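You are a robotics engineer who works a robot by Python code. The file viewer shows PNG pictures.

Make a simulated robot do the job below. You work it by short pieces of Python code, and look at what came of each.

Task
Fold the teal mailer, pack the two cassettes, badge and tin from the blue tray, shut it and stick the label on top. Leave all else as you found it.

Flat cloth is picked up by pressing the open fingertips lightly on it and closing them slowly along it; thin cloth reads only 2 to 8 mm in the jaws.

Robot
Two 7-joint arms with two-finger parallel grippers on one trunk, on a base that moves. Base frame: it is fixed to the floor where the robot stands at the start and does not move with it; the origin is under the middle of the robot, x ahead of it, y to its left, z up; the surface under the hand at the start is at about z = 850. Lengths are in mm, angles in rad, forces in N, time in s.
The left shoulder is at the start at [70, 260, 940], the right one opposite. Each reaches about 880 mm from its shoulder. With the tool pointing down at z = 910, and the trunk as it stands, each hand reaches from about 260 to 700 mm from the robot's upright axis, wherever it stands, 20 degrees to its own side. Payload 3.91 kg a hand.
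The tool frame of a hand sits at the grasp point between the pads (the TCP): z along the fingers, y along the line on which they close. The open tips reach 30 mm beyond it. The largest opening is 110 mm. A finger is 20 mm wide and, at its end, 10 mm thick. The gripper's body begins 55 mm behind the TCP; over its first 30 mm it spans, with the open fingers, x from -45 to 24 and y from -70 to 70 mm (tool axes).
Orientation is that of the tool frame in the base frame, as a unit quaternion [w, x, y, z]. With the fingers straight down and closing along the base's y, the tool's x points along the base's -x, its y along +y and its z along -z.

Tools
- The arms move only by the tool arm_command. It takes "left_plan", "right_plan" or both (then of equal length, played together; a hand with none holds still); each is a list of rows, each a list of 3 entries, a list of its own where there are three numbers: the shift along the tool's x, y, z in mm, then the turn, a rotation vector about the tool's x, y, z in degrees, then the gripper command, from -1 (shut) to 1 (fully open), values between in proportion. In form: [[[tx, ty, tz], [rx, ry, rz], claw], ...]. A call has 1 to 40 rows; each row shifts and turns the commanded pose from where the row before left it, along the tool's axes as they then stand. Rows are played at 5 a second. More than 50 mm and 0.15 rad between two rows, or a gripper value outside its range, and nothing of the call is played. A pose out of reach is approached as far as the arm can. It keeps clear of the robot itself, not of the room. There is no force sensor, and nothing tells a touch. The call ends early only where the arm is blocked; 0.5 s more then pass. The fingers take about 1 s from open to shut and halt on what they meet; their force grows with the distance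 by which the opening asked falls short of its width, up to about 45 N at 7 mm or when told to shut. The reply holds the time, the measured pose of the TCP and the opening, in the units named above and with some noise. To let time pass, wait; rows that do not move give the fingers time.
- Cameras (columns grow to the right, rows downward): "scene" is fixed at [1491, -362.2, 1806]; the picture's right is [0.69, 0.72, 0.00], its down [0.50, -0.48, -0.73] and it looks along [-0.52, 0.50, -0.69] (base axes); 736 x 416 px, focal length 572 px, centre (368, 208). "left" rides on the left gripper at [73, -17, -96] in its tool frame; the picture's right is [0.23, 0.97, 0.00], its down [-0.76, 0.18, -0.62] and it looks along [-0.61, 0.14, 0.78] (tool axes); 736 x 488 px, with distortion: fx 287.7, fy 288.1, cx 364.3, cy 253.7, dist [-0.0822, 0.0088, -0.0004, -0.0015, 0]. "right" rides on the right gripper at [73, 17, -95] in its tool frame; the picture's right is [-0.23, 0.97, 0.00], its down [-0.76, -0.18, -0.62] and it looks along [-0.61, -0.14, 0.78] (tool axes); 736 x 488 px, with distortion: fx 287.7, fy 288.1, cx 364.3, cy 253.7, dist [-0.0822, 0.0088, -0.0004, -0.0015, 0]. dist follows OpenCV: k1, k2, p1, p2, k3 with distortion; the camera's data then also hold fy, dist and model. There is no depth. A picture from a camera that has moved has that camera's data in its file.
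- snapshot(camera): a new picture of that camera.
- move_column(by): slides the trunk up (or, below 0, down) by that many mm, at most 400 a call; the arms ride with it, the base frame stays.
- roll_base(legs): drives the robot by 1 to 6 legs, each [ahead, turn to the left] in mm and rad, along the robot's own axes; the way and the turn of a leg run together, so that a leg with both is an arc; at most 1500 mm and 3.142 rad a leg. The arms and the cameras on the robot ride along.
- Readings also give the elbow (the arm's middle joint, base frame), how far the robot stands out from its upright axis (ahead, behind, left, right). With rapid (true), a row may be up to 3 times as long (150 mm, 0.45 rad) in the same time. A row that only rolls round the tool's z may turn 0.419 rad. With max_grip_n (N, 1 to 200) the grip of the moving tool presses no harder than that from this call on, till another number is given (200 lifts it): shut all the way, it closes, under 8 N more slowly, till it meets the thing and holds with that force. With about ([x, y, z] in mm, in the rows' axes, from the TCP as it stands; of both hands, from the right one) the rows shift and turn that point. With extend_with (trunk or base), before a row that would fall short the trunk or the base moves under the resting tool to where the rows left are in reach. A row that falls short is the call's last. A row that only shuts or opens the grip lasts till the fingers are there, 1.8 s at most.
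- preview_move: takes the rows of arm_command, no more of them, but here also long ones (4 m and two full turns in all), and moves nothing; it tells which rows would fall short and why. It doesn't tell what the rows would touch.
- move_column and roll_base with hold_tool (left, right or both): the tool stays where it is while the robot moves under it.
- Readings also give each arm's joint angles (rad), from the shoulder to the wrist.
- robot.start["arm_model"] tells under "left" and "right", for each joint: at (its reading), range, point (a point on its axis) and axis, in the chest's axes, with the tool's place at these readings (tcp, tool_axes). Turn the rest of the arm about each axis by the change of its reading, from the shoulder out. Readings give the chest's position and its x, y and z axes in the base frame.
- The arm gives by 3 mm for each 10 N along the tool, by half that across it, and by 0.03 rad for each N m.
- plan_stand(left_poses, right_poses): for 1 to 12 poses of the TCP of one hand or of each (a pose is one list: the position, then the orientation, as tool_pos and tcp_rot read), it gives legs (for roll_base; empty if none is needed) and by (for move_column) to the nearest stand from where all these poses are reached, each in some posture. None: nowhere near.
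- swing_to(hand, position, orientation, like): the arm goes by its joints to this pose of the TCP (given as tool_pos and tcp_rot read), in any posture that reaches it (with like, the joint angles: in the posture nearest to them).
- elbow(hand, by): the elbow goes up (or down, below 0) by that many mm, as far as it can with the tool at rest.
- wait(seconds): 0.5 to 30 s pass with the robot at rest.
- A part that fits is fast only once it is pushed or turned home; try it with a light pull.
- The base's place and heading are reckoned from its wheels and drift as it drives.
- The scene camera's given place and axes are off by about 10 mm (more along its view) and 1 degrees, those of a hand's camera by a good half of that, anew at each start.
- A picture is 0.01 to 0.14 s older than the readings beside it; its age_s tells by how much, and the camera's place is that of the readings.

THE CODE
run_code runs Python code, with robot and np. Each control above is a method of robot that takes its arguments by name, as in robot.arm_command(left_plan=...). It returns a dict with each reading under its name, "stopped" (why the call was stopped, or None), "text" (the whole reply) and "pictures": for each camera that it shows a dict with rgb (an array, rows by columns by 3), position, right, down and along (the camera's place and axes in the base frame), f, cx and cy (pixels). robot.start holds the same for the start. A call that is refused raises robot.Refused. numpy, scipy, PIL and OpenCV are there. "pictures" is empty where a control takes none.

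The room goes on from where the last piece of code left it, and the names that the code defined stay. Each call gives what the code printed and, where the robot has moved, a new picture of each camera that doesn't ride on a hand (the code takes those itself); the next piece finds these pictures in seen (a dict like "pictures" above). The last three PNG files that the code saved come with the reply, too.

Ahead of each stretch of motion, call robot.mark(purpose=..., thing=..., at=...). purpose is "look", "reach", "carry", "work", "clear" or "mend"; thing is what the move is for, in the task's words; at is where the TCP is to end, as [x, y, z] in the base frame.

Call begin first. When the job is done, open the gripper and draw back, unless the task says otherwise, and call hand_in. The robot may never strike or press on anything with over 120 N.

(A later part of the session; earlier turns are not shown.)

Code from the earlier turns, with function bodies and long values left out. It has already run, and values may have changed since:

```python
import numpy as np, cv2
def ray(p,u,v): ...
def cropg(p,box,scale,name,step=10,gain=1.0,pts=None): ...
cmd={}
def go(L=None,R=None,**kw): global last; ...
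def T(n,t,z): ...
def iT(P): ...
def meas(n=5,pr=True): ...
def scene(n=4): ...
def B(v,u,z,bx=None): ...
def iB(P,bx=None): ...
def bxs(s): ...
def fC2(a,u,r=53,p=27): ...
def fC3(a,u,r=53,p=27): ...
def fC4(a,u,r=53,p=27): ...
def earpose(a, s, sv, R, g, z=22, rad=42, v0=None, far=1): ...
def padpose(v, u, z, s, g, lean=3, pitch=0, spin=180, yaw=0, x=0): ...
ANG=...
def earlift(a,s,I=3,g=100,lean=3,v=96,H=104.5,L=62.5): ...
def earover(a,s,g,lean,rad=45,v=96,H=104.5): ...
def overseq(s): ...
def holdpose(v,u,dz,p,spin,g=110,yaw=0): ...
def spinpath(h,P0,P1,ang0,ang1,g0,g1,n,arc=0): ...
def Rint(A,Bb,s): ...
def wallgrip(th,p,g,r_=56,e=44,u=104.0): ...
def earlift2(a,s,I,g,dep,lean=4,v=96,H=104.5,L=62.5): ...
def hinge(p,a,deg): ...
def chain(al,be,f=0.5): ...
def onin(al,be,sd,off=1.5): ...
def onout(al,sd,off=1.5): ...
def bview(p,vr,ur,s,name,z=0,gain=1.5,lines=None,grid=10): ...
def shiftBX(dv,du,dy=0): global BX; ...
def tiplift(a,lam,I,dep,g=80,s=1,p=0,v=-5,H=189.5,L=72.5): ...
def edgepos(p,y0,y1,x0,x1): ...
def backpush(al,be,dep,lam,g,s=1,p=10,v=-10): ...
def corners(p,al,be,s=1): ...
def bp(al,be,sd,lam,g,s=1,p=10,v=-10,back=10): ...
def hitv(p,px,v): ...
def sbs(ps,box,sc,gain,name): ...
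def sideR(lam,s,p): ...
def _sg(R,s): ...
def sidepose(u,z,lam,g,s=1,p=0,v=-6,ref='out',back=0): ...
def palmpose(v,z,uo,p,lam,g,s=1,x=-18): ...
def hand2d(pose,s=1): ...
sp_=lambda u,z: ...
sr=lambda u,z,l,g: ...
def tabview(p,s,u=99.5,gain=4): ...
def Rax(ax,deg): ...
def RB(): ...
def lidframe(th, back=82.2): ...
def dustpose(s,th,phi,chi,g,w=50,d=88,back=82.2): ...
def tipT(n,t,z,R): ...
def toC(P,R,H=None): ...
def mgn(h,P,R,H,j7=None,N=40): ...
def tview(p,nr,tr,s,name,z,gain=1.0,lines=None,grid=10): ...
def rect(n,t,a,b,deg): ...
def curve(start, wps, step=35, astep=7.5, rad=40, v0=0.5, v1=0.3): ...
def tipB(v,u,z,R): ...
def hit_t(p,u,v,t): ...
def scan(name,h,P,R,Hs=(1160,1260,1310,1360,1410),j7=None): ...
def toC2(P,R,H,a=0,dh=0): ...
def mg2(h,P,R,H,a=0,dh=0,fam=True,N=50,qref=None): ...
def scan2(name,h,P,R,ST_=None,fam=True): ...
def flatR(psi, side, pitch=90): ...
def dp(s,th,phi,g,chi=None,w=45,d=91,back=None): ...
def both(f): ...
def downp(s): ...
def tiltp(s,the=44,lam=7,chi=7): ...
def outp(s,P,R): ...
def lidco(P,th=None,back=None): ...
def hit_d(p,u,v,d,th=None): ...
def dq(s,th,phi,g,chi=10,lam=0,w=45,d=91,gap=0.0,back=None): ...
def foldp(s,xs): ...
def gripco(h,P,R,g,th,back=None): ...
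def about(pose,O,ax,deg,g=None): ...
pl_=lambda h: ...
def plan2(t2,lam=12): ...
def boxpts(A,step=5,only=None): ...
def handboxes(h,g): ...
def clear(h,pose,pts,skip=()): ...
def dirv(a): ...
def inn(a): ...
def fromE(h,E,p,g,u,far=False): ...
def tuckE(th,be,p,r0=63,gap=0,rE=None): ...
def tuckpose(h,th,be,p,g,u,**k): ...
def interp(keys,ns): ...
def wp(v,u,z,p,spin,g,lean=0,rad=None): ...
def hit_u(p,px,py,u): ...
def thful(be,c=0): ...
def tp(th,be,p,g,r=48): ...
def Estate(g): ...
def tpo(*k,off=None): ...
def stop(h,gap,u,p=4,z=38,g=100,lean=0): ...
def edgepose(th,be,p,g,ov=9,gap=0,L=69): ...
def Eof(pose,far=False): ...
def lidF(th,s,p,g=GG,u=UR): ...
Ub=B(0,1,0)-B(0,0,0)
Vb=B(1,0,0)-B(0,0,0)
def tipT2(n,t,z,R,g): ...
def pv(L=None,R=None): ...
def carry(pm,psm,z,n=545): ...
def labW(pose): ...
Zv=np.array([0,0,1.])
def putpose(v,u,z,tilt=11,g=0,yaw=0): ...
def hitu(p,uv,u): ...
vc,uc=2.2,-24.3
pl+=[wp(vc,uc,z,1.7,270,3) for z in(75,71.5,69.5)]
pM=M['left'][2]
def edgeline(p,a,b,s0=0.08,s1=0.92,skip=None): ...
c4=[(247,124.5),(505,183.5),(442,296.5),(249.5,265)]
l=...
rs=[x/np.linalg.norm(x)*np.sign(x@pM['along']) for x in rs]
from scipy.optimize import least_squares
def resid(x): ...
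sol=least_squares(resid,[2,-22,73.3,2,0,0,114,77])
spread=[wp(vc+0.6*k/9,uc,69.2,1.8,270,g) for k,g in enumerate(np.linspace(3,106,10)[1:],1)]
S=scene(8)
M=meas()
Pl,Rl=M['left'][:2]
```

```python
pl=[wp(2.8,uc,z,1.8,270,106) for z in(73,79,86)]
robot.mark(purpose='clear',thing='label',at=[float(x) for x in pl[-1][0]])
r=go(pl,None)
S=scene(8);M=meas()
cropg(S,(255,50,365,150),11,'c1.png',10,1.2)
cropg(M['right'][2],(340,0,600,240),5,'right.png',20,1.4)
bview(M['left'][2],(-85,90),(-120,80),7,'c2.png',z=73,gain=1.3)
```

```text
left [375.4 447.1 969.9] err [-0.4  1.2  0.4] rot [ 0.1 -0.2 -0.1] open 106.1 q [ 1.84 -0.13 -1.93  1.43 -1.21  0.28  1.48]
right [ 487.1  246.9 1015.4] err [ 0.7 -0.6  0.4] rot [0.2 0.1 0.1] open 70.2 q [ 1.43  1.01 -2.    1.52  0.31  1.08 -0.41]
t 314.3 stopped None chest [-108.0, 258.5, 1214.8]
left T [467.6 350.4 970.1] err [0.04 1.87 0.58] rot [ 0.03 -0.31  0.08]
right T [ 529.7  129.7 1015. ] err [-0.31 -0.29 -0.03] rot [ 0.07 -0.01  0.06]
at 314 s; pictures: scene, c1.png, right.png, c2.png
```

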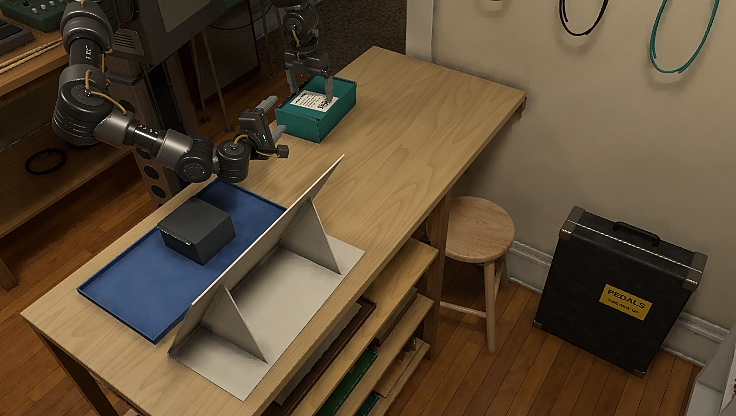

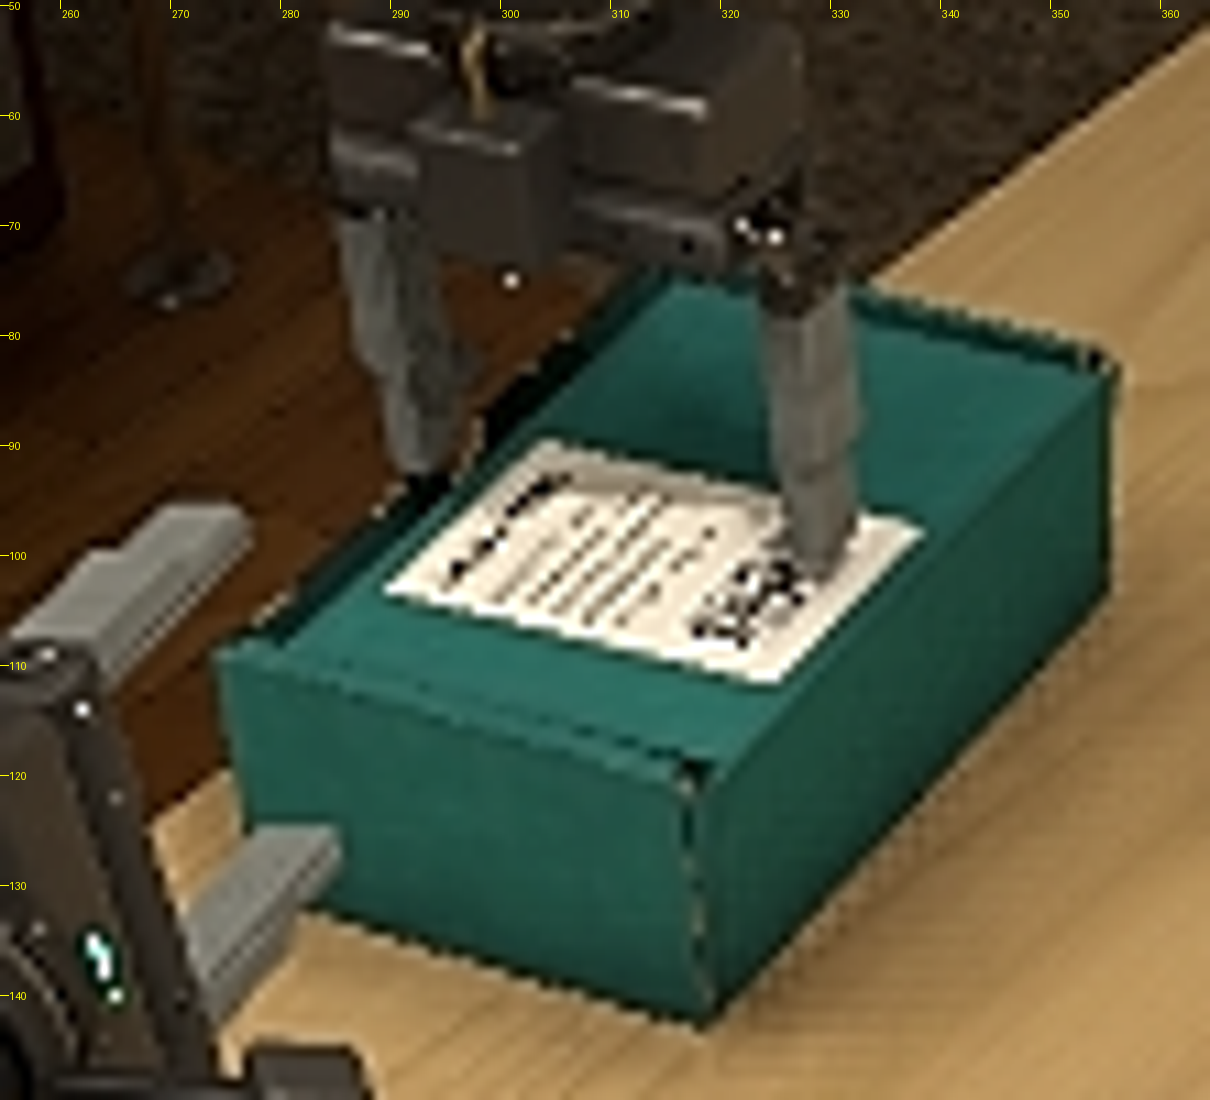

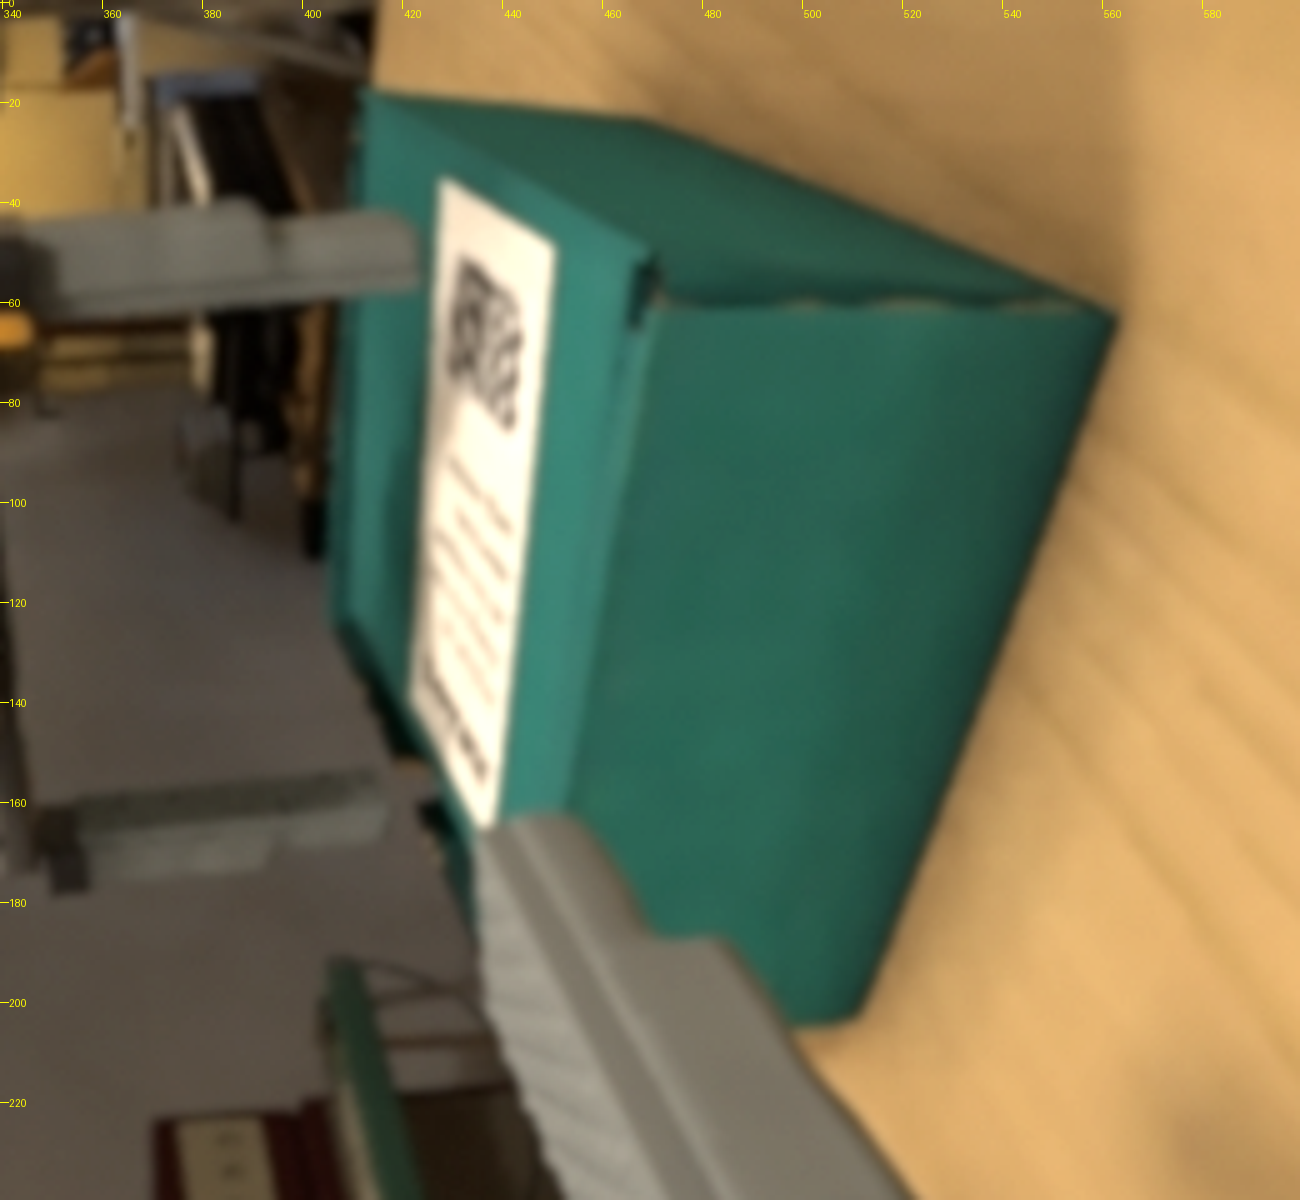

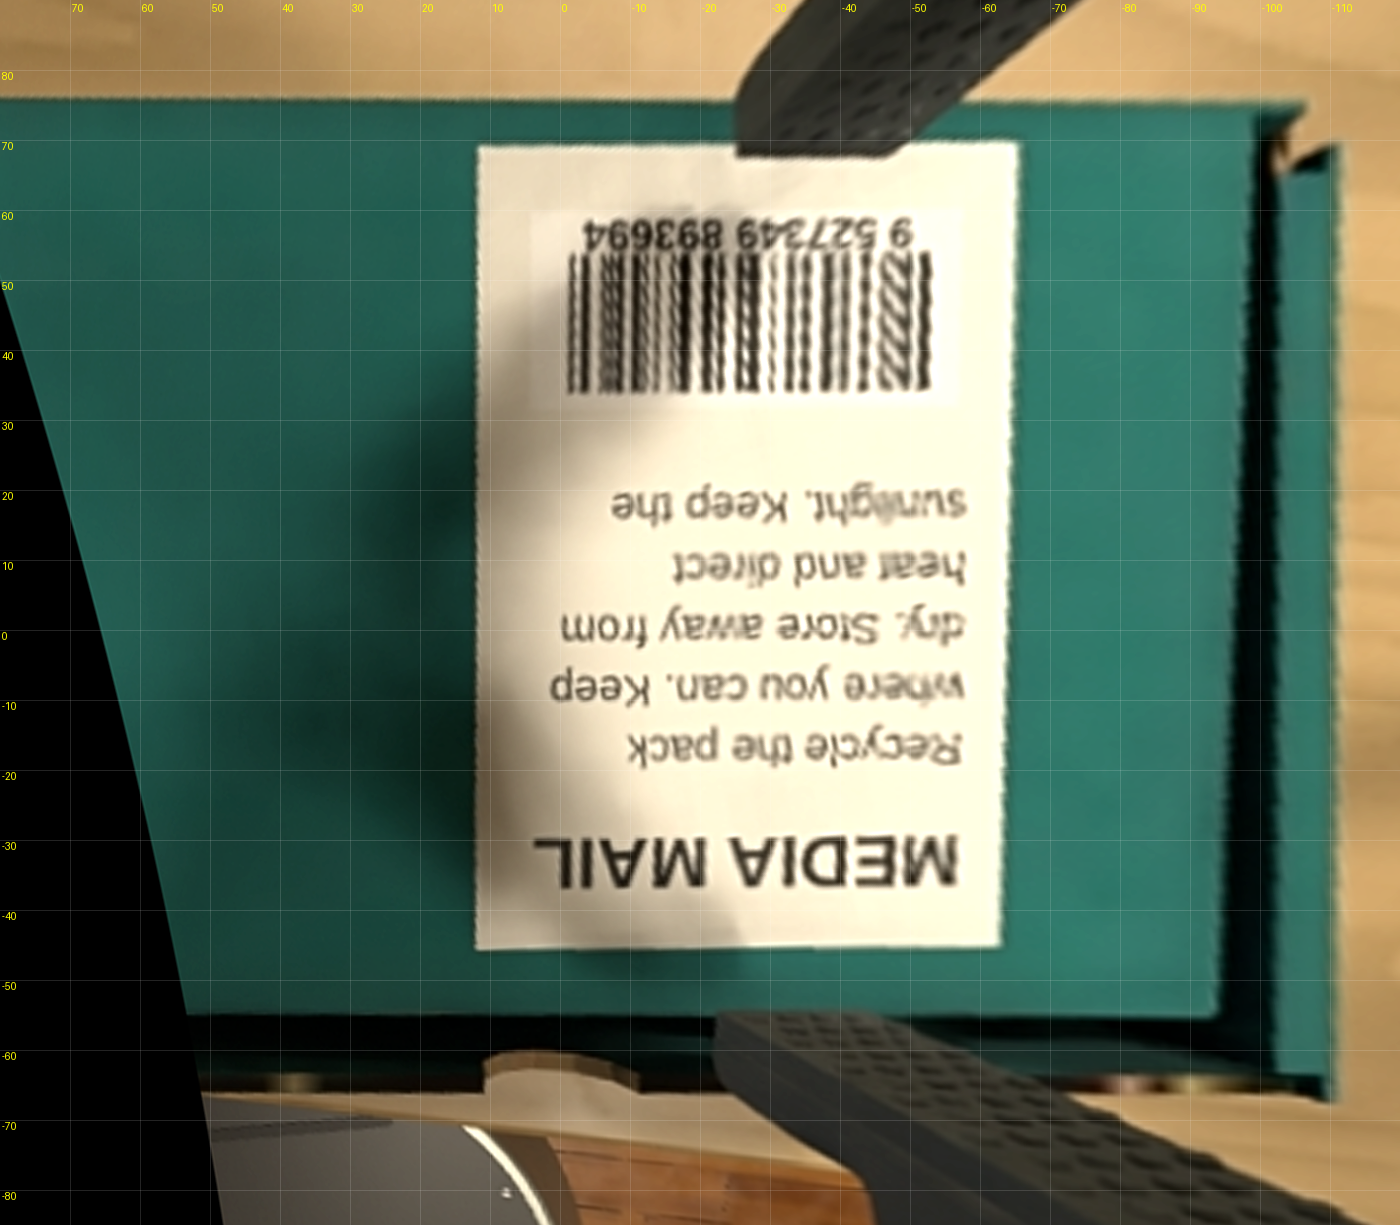

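```python
shiftBX(1,0,0)
PTS=boxpts(ANG,step=3,only=['lid','out','in','back','front']);PTF=boxpts(ANG,step=2,only=['front'])
def brace(psi,pitch,gap,u=-32,z=45,g=0):
    R=flatR(psi,-1,pitch);c=[R@np.array([10,y,30]) for y in(-10,10)];c=max(c,key=lambda x:x@Vb)
    P=B(0,u,z)-R[:,2]*30;P=P+Vb*((-68.3-gap)-iB(P+c)[0]);return (P,R,g)
for psi,pt in[(85,65),(85,50),(75,60),(65,55)]:
    b_=brace(psi,pt,1);print(psi,pt,iT(b_[0]).round(0),round(mg2('right',b_[0],b_[1],1215)[0],2),[(k,clear('right',b_,PTS,skip=tuple(j for j in handboxes('right',0) if j!=k))[0]) for k in handboxes('right',0)],'palm z',round(min((b_[0]+b_[1]@[x,56,-55])[2] for x in(-24,24))-853.5))
bR=brace(80,60,1)
w=[(bR[0]-Ub*95-Vb*32+Zv*62,flatR(88,-1,68),20,50),(bR[0]-Vb*14-Ub*12+Zv*6,bR[1],0,12),bR]
plR=curve(cmd['right'],w,step=38)
zs=lambda v:73.1+0.0396*(v-2.6)
v0,v1=66.5,-47
plL=curve(cmd['left'],[wp(v0-8,uc,90,3,270,10,rad=10),wp(v0,uc,zs(v0)+3,3,270,2)],step=14)
n=len(plR);plL=plL+[plL[-1]]*(n-len(plL)) if len(plL)<n else plL
plR=plR+[plR[-1]]*(len(plL)-len(plR))
press=[wp(v0,uc,zs(v0)-d,3,270,2) for d in(0.5,3.4)]
wipe=[wp(v,uc,zs(v)-3.4,3,270,2) for v in np.r_[v0-3,v0-8,np.linspace(v0-16,v1,10)]]
for a_,b_ in zip(plL,plR): print(iB(a_[0]+a_[1][:,2]*30).round(0),round(a_[2]),clear('left',a_,PTS)[0],'|',iB(b_[0]+b_[1][:,2]*30).round(0),round(b_[2]),clear('right',b_,PTS))
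print(pv(plL+press+wipe,plR+[bR]*(len(press)+len(wipe))))
```

```text
{'n': 463.73097333420066, 't': 372.49856622088873, 'yaw': 7.047936460153215}
85 65 [386. 304. 911.] 0.35 [('f+', 4.9), ('f+u', 8.3), ('f-', 3.8), ('f-u', 6.9), ('palm', 10.6), ('bulge', 29.7), ('cam', 29.8), ('wrist', 59.8)] palm z 30
85 50 [386. 308. 918.] 0.3 [('f+', 5.3), ('f+u', 8.0), ('f-', 3.7), ('f-u', 5.9), ('palm', 13.9), ('bulge', 31.3), ('cam', 33.1), ('wrist', 63.1)] palm z 57
75 60 [381. 306. 914.] 0.24 [('f+', 5.8), ('f+u', 12.7), ('f-', 4.0), ('f-u', 9.8), ('palm', 22.4), ('bulge', 43.0), ('cam', 35.6), ('wrist', 65.6)] palm z 39
65 55 [377. 309. 916.] 0.17 [('f+', 7.0), ('f+u', 16.7), ('f-', 3.7), ('f-u', 12.0), ('palm', 35.3), ('bulge', 55.7), ('cam', 43.1), ('wrist', 73.1)] palm z 48
[ 10. -24.  87.] 92 14.7 | [  15. -207.  154.] 64 (111.8, 'f+', 'outR')
[ 22. -24.  87.] 71 15.3 | [ -12. -190.  145.] 55 (96.4, 'f+', 'outR')
[ 35. -24.  88.] 50 15.9 | [ -40. -172.  136.] 46 (79.1, 'f+', 'outR')
[ 48. -24.  89.] 28 16.3 | [ -67. -154.  127.] 36 (61.7, 'f+', 'outR')
[ 59. -24.  88.] 11 14.1 | [ -93. -135.  116.] 26 (46.1, 'f+', 'outR')
[ 64. -24.  83.] 5 8.9 | [-107. -108.   98.] 17 (33.9, 'f+', 'outR')
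[ 66. -24.  79.] 2 4.8 | [-104.  -80.   77.] 9 (28.6, 'f+', 'front')
[ 66. -24.  79.] 2 4.8 | [-97. -56.  60.] 3 (20.4, 'f-', 'front')
[ 66. -24.  79.] 2 4.8 | [-90. -40.  49.] 0 (13.0, 'f-', 'front')
[ 66. -24.  79.] 2 4.8 | [-80. -32.  45.] 0 (3.8, 'f-', 'front')
every row is in reach
at 314 s; pictures: scene
```

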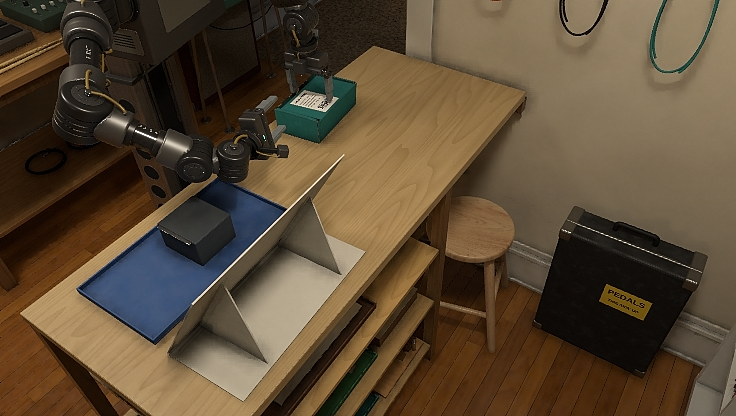

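```python
LL=plL[:7]+[plL[6]]*(len(plR)-9)+press
RR=plR[:-1]+[(0.5*(plR[-2][0]+bR[0])+Vb*1.5,bR[1],0),bR]
LL=LL+[LL[-1]]*(len(RR)-len(LL))
robot.mark(purpose='mend',thing='teal mailer lid and label',at=[float(x) for x in press[-1][0]])
r=go(LL,RR)
S=scene(8);M=meas()
Pl,Rl=M['left'][:2]
print('Ltip',iB(Pl+Rl[:,2]*30).round(1),'pitch',np.degrees(np.arcsin(Rl[:,2]@Vb)).round(2),'R',clear('right',(M['right'][0],M['right'][1],0),PTF))
cropg(S,(235,50,365,170),9,'c1.png',10,1.2)
cropg(M['right'][2],(0,0,736,400),2,'right.png',50,1.3)
cropg(M['left'][2],(0,0,736,400),2,'left.png',50,1.2)
```

```text
left [436.6 470.4 958.7] err [0.7 2.3 3. ] rot [-0.2 -0.3 -0. ] open 0.0 q [ 1.8  -0.22 -2.05  1.08 -1.18  0.39  1.25]
right [305.7 384.8 913.9] err [2.  0.1 0.4] rot [-0.2 -0.3  0.2] open 0.2 q [ 1.4   0.74 -2.12  2.24  0.09 -0.42 -0.36]
t 316.9 stopped None chest [-108.5, 258.6, 1213.6]
left T [532.4 359.9 957. ] err [1.26 3.59 1.34] rot [-0.14 -0.13  0.04]
right T [384.4 302.6 914.2] err [ 0.94 -2.7   0.67] rot [-0.3 -0.   0.2]
Ltip [ 68.2 -21.   73.6] pitch 3.11 R (3.1, 'f-', 'front')
at 317 s; pictures: scene, c1.png, right.png, left.png
```

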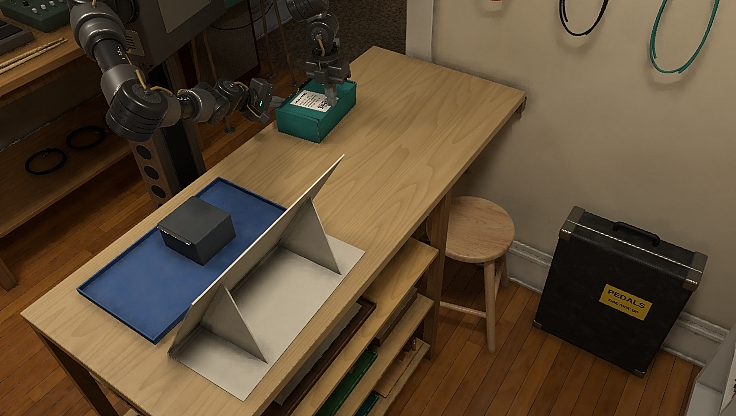

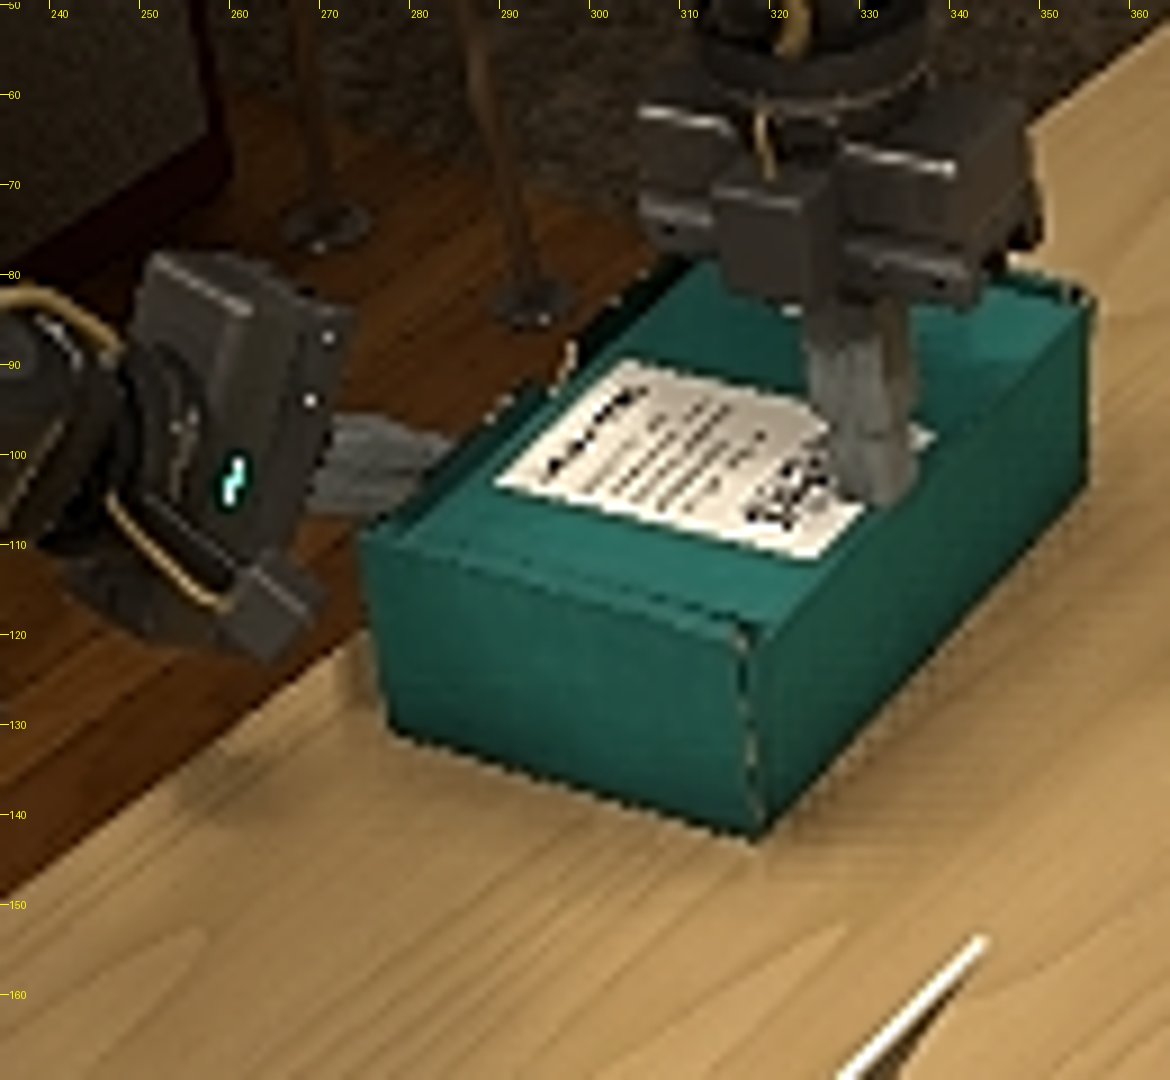

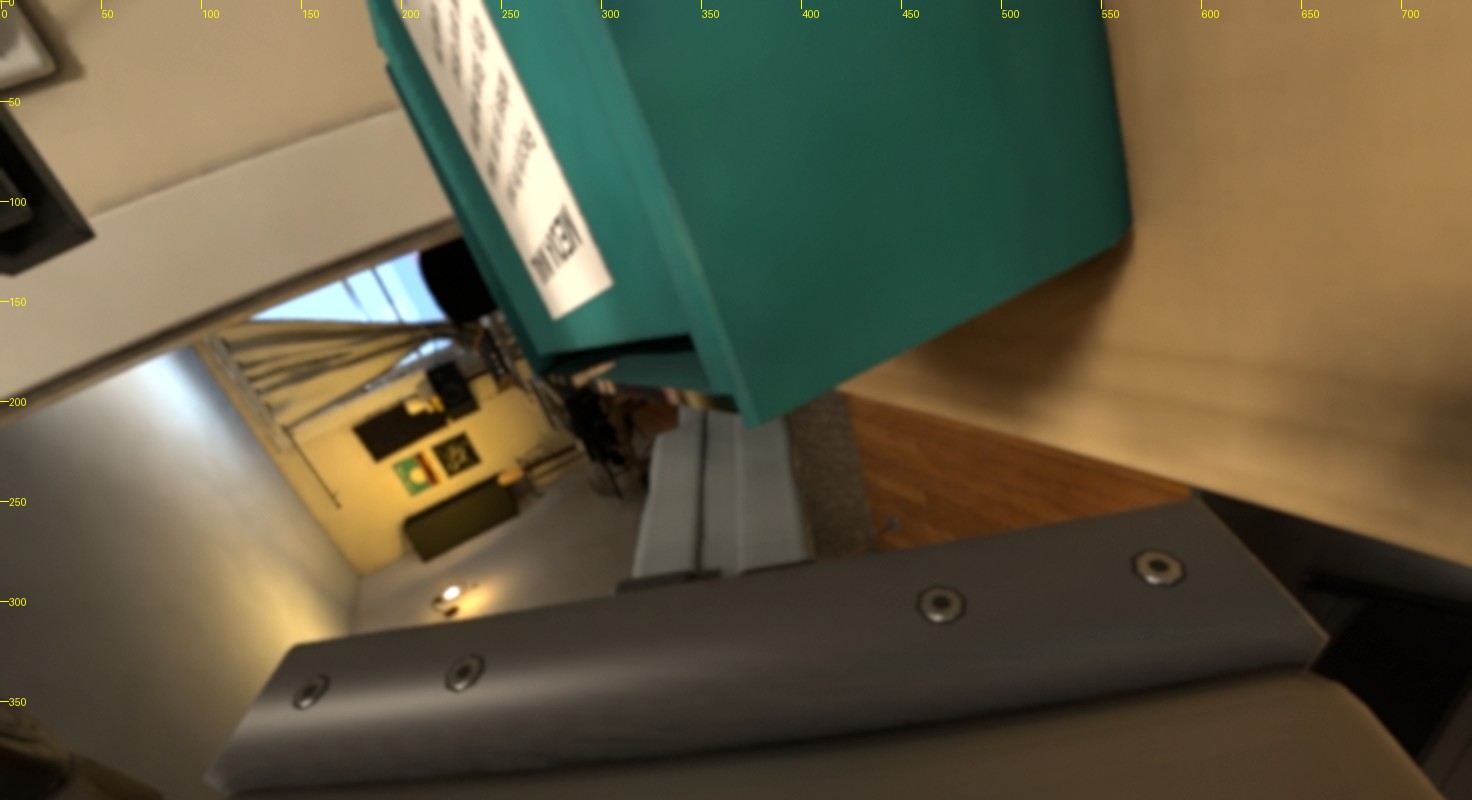

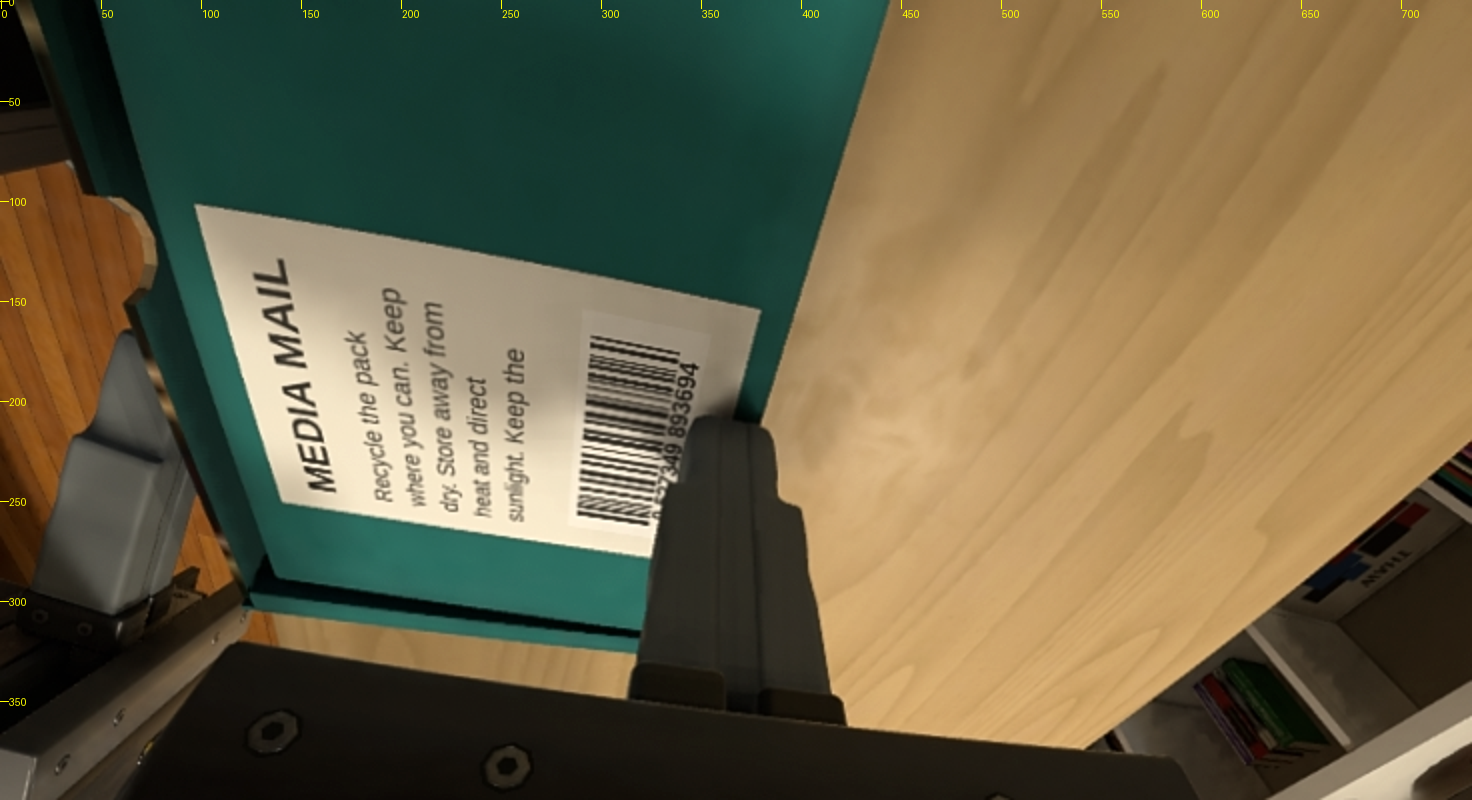

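```python
wipe=[wp(v,uc-0.8,zs(v)-3.9,3,270,0) for v in np.r_[v0-1,v0-4,v0-9,np.linspace(v0-17,v1,10)]]
t_=pv(wipe,None);print(t_)
if t_.startswith('every'):
    robot.mark(purpose='mend',thing='teal mailer lid and label',at=[float(x) for x in wipe[-1][0]])
    r=go(wipe,None)
    S=scene(8);M=meas()
    Pl,Rl=M['left'][:2]
    print('Ltip',iB(Pl+Rl[:,2]*30).round(1),'pitch',np.degrees(np.arcsin(Rl[:,2]@Vb)).round(2))
    cropg(S,(235,50,365,170),9,'c1.png',10,1.2)
    cropg(M['right'][2],(0,0,736,400),2,'right.png',50,1.3)
    cropg(M['left'][2],(0,0,736,400),2,'left.png',50,1.2)
```

```text
every row is in reach
left [332.8 429.9 954.9] err [3.1 1.8 4.2] rot [ 0.2 -0.7 -0. ] open 0.0 q [ 1.82 -0.1  -1.89  1.65 -1.21  0.15  1.66]
right [303.3 383.3 914.4] err [-0.4 -1.4  0.9] rot [-0.2  0.   0.4] open 0.2 q [ 1.4   0.74 -2.12  2.24  0.08 -0.42 -0.36]
t 320.0 stopped None chest [-107.7, 259.4, 1212.3]
left T [423.  342.9 954.4] err [4.44 1.27 3.69] rot [-0.08 -0.75  0.06]
right T [383.6 303.5 913.2] err [ 0.13 -1.75 -0.34] rot [-0.2   0.1   0.35]
Ltip [-42.1 -24.5  71. ] pitch 3.74
at 320 s; pictures: scene, c1.png, right.png, left.png
```

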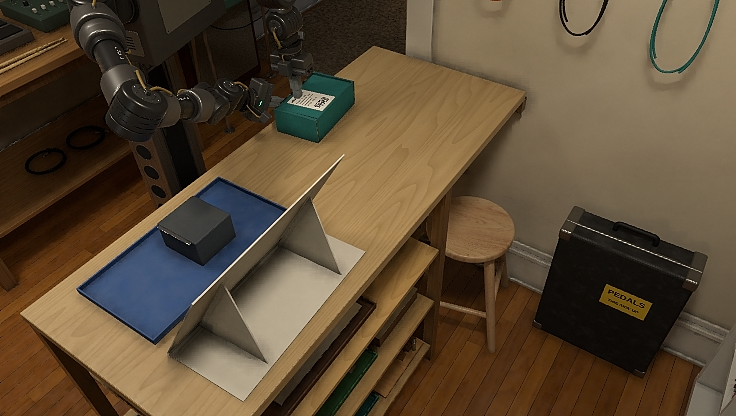

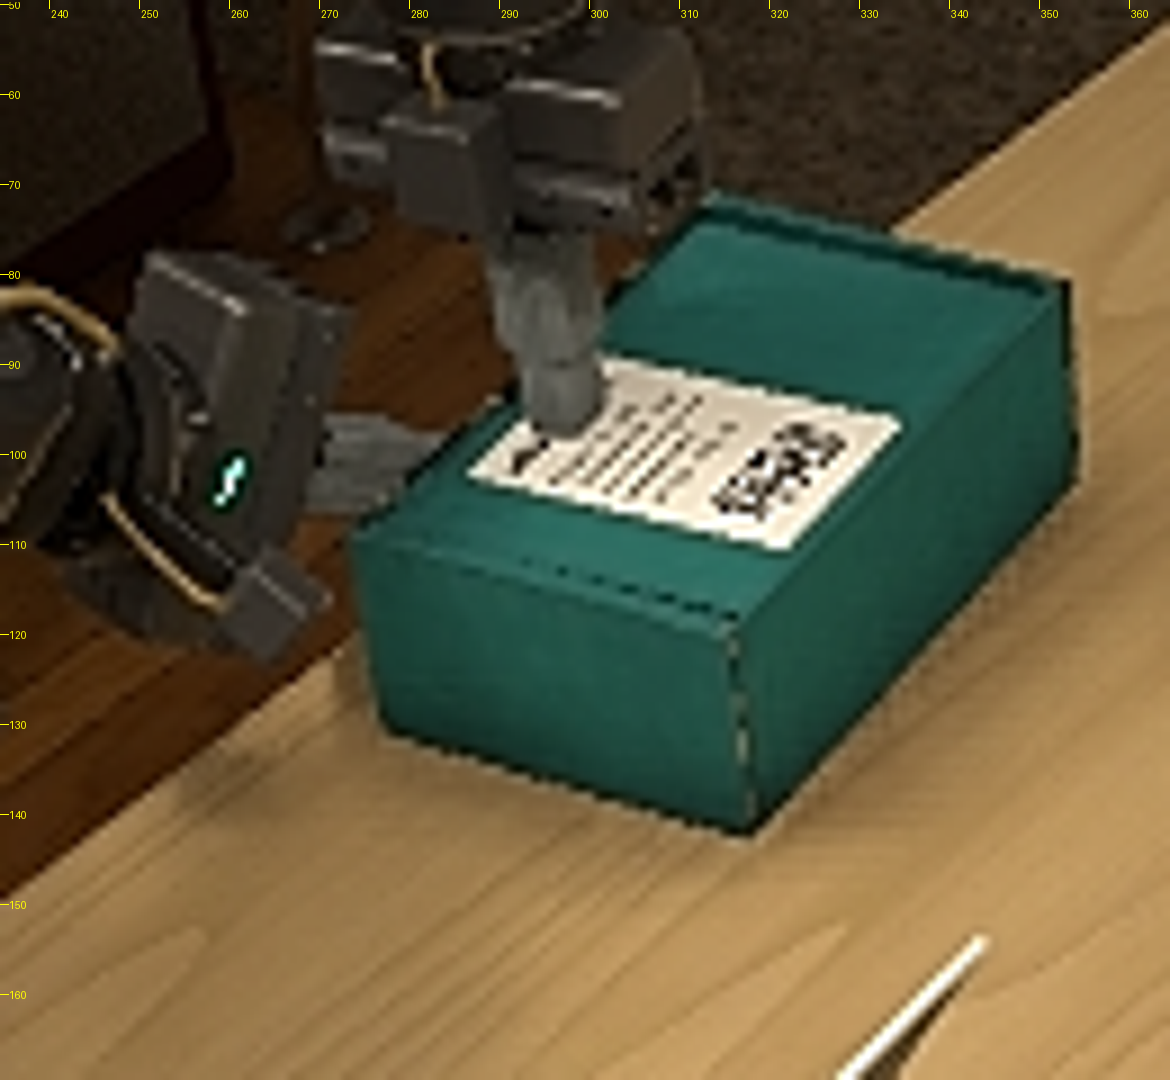

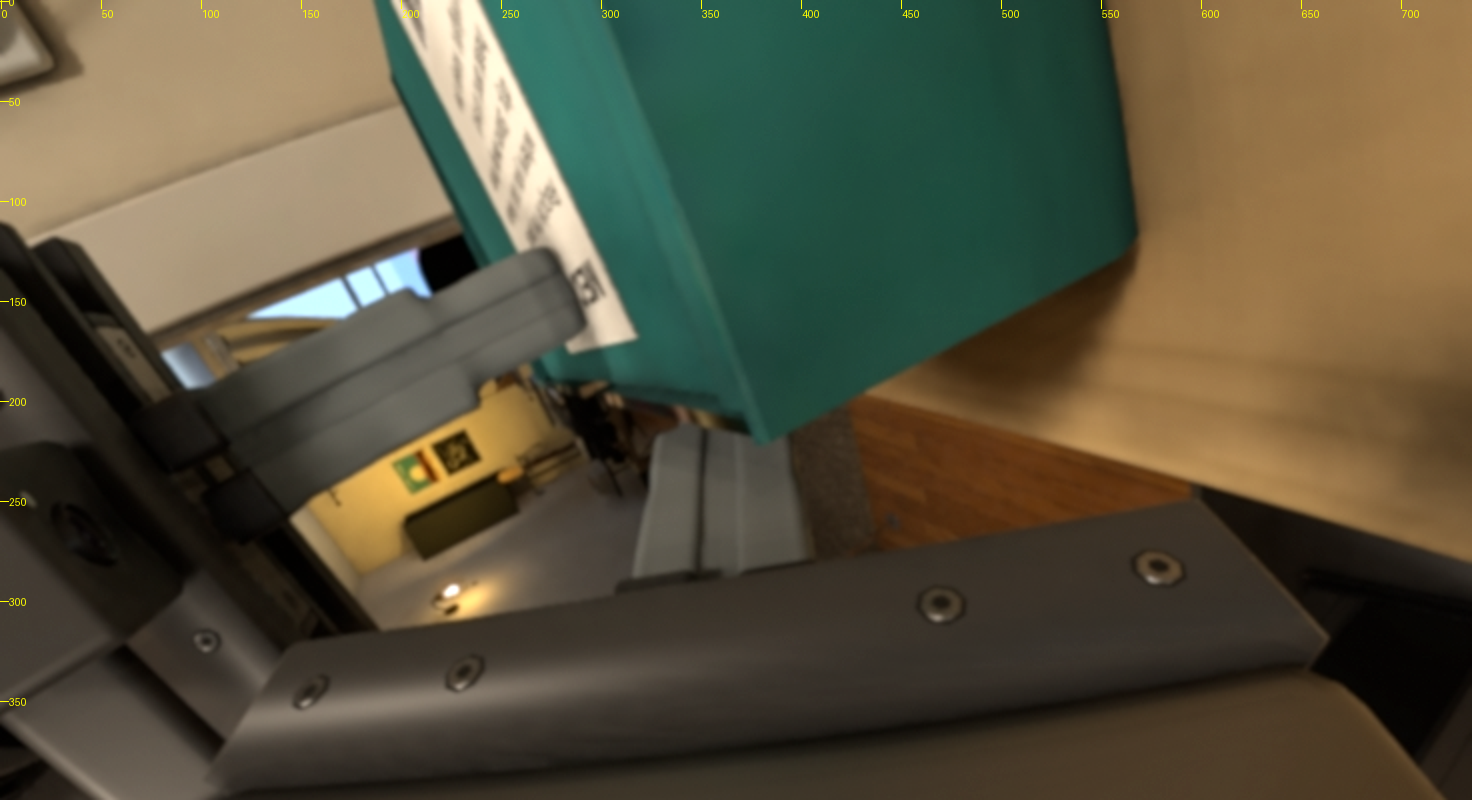

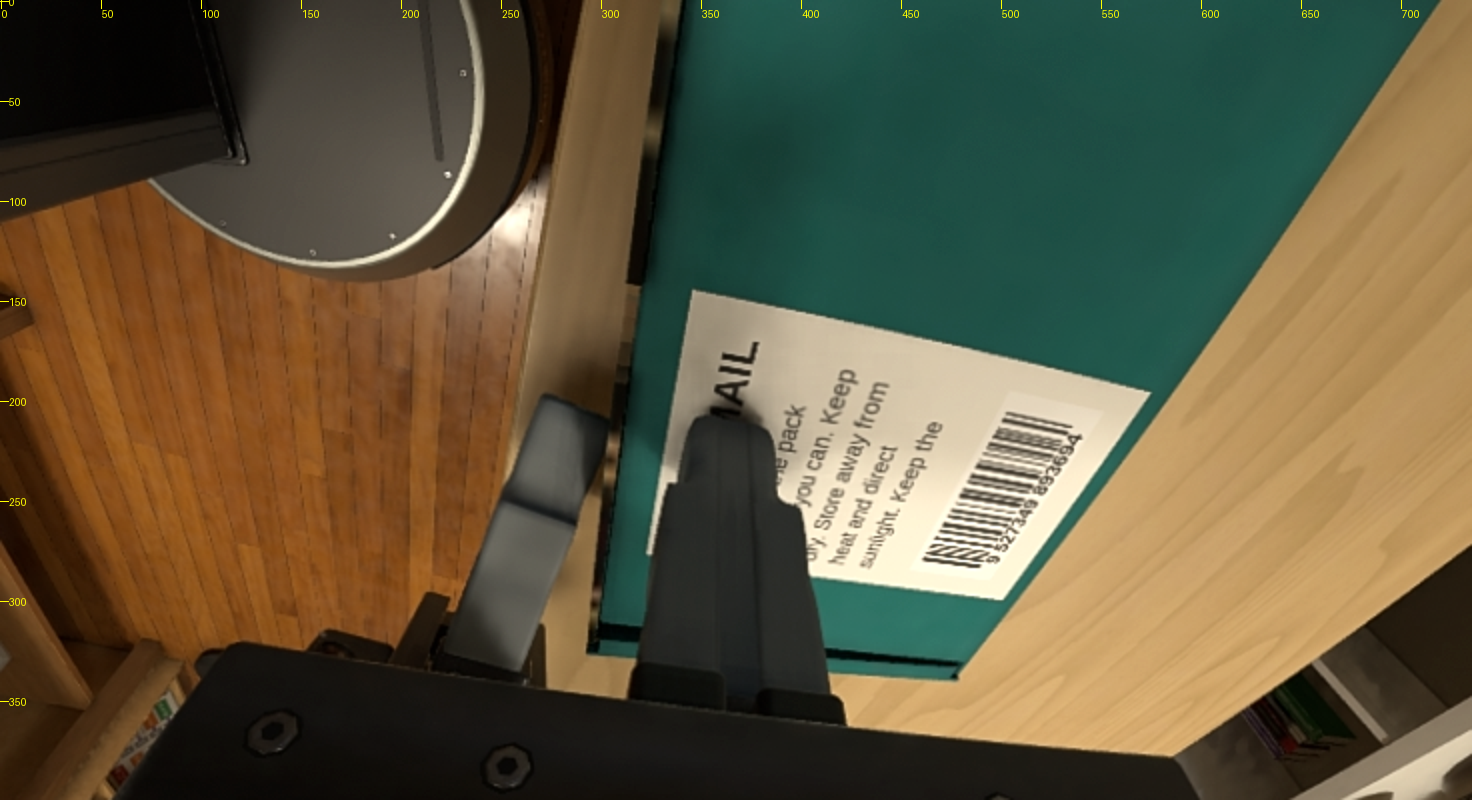

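```python
fin2=[wp(v,uc-0.8,zs(v)-3.9,3,270,0) for v in(-50.5,-53.5)]
robot.mark(purpose='work',thing='label',at=[float(x) for x in fin2[-1][0]])
upL=[wp(-52.5,uc-0.8,73,3,270,0),wp(-51,uc-0.8,84,3.5,270,0)]
upL+=curve(upL[-1],[wp(-45,uc+5,125,6,270,30,rad=25),wp(0,70,215,10,270,110)],step=38,v0=0.6)
endR=(T(470,140,1025),flatR(88,-1,65),110)
upR=[bR,bR]+curve(bR,[(bR[0]-Vb*16-Ub*12+Zv*8,bR[1],0,12),(bR[0]-Ub*95-Vb*22+Zv*70,flatR(85,-1,62),40,45),endR],step=38,v0=0.3)
n=max(len(upL),len(upR));upL+=[upL[-1]]*(n-len(upL));upR+=[upR[-1]]*(n-len(upR))
for a_,b_ in zip(upL,upR): print(iB(a_[0]+a_[1][:,2]*30).round(0),round(a_[2]),clear('left',a_,PTS)[0],'|',iB(b_[0]+b_[1][:,2]*30).round(0),round(b_[2]),clear('right',b_,PTS)[0],round((b_[0]+b_[1]@[0,b_[2]/2+10,30])[2]-853.5))
t_=pv(fin2+upL,[bR,bR]+upR);print(t_)
if t_.startswith('every'):
    r=go(fin2,None)
    robot.mark(purpose='clear',thing='teal mailer',at=[float(x) for x in upL[-1][0]])
    r=go(upL,upR)
    S=scene(8);M=meas()
    cropg(S,(245,50,365,160),10,'c1.png',10,1.2)
    cropg(M['right'][2],(0,0,736,400),2,'right.png',50,1.2)
    cropg(M['left'][2],(0,0,736,400),2,'left.png',50,1.1)
```

```text
[-52. -25.  73.] 0 3.4 | [-80. -32.  45.] 0 3.8 36
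[-51. -25.  84.] 0 12.1 | [-80. -32.  45.] 0 3.8 36
[-48. -22. 106.] 16 32.2 | [-91. -40.  50.] 0 13.8 42
[-40. -10. 133.] 37 57.7 | [-98. -56.  63.] 6 20.4 51
[-30.  11. 156.] 57 78.4 | [-100.  -83.   83.] 19 26.0 66
[-19.  33. 178.] 77 98.3 | [-100. -112.  105.] 34 33.3 81
[-10.  50. 195.] 92 113.9 | [ -87. -140.  123.] 53 55.6 90
[ -4.  62. 207.] 103 124.3 | [ -63. -163.  136.] 73 78.2 95
[  0.  70. 215.] 110 131.1 | [ -42. -183.  147.] 91 100.5 97
[  0.  70. 215.] 110 131.1 | [ -27. -196.  154.] 102 115.6 99
[  0.  70. 215.] 110 131.1 | [ -18. -205.  159.] 110 125.4 100
every row is in reach
left [327.  427.8 954.6] err [3.4 2.  4.2] rot [ 0.3 -0.7 -0.1] open 0.0 q [ 1.82 -0.1  -1.88  1.68 -1.22  0.14  1.69]
right [302.5 382.6 914.5] err [-1.2 -2.1  1. ] rot [-0.4  0.1  0.5] open 0.2 q [ 1.4   0.74 -2.12  2.24  0.08 -0.42 -0.36]
t 321.0 stopped None chest [-108.1, 259.3, 1212.3]
left [ 338.1  532.6 1097.2] err [ 0.6  0.3 -0.8] rot [-0.1  0.2 -0.2] open 110.0 q [ 2.13  0.14 -1.89  1.76 -1.23  0.33  1.53]
right [ 428.6  243.4 1025.6] err [ 2.9 -0.1  0.6] rot [-0.2  0.1  0.2] open 109.6 q [ 1.78  1.2  -2.14  2.06 -0.18  0.41 -0.33]
t 323.6 stopped None chest [-108.9, 258.7, 1214.3]
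left T [ 450.8  441.4 1098.7] err [0.86 0.06 0.66] rot [-0.07  0.16 -0.06]
right T [ 473.4  139.2 1026.4] err [ 3.38 -0.8   1.39] rot [-0.22 -0.03  0.3 ]
at 324 s; pictures: scene, c1.png, right.png, left.png
```

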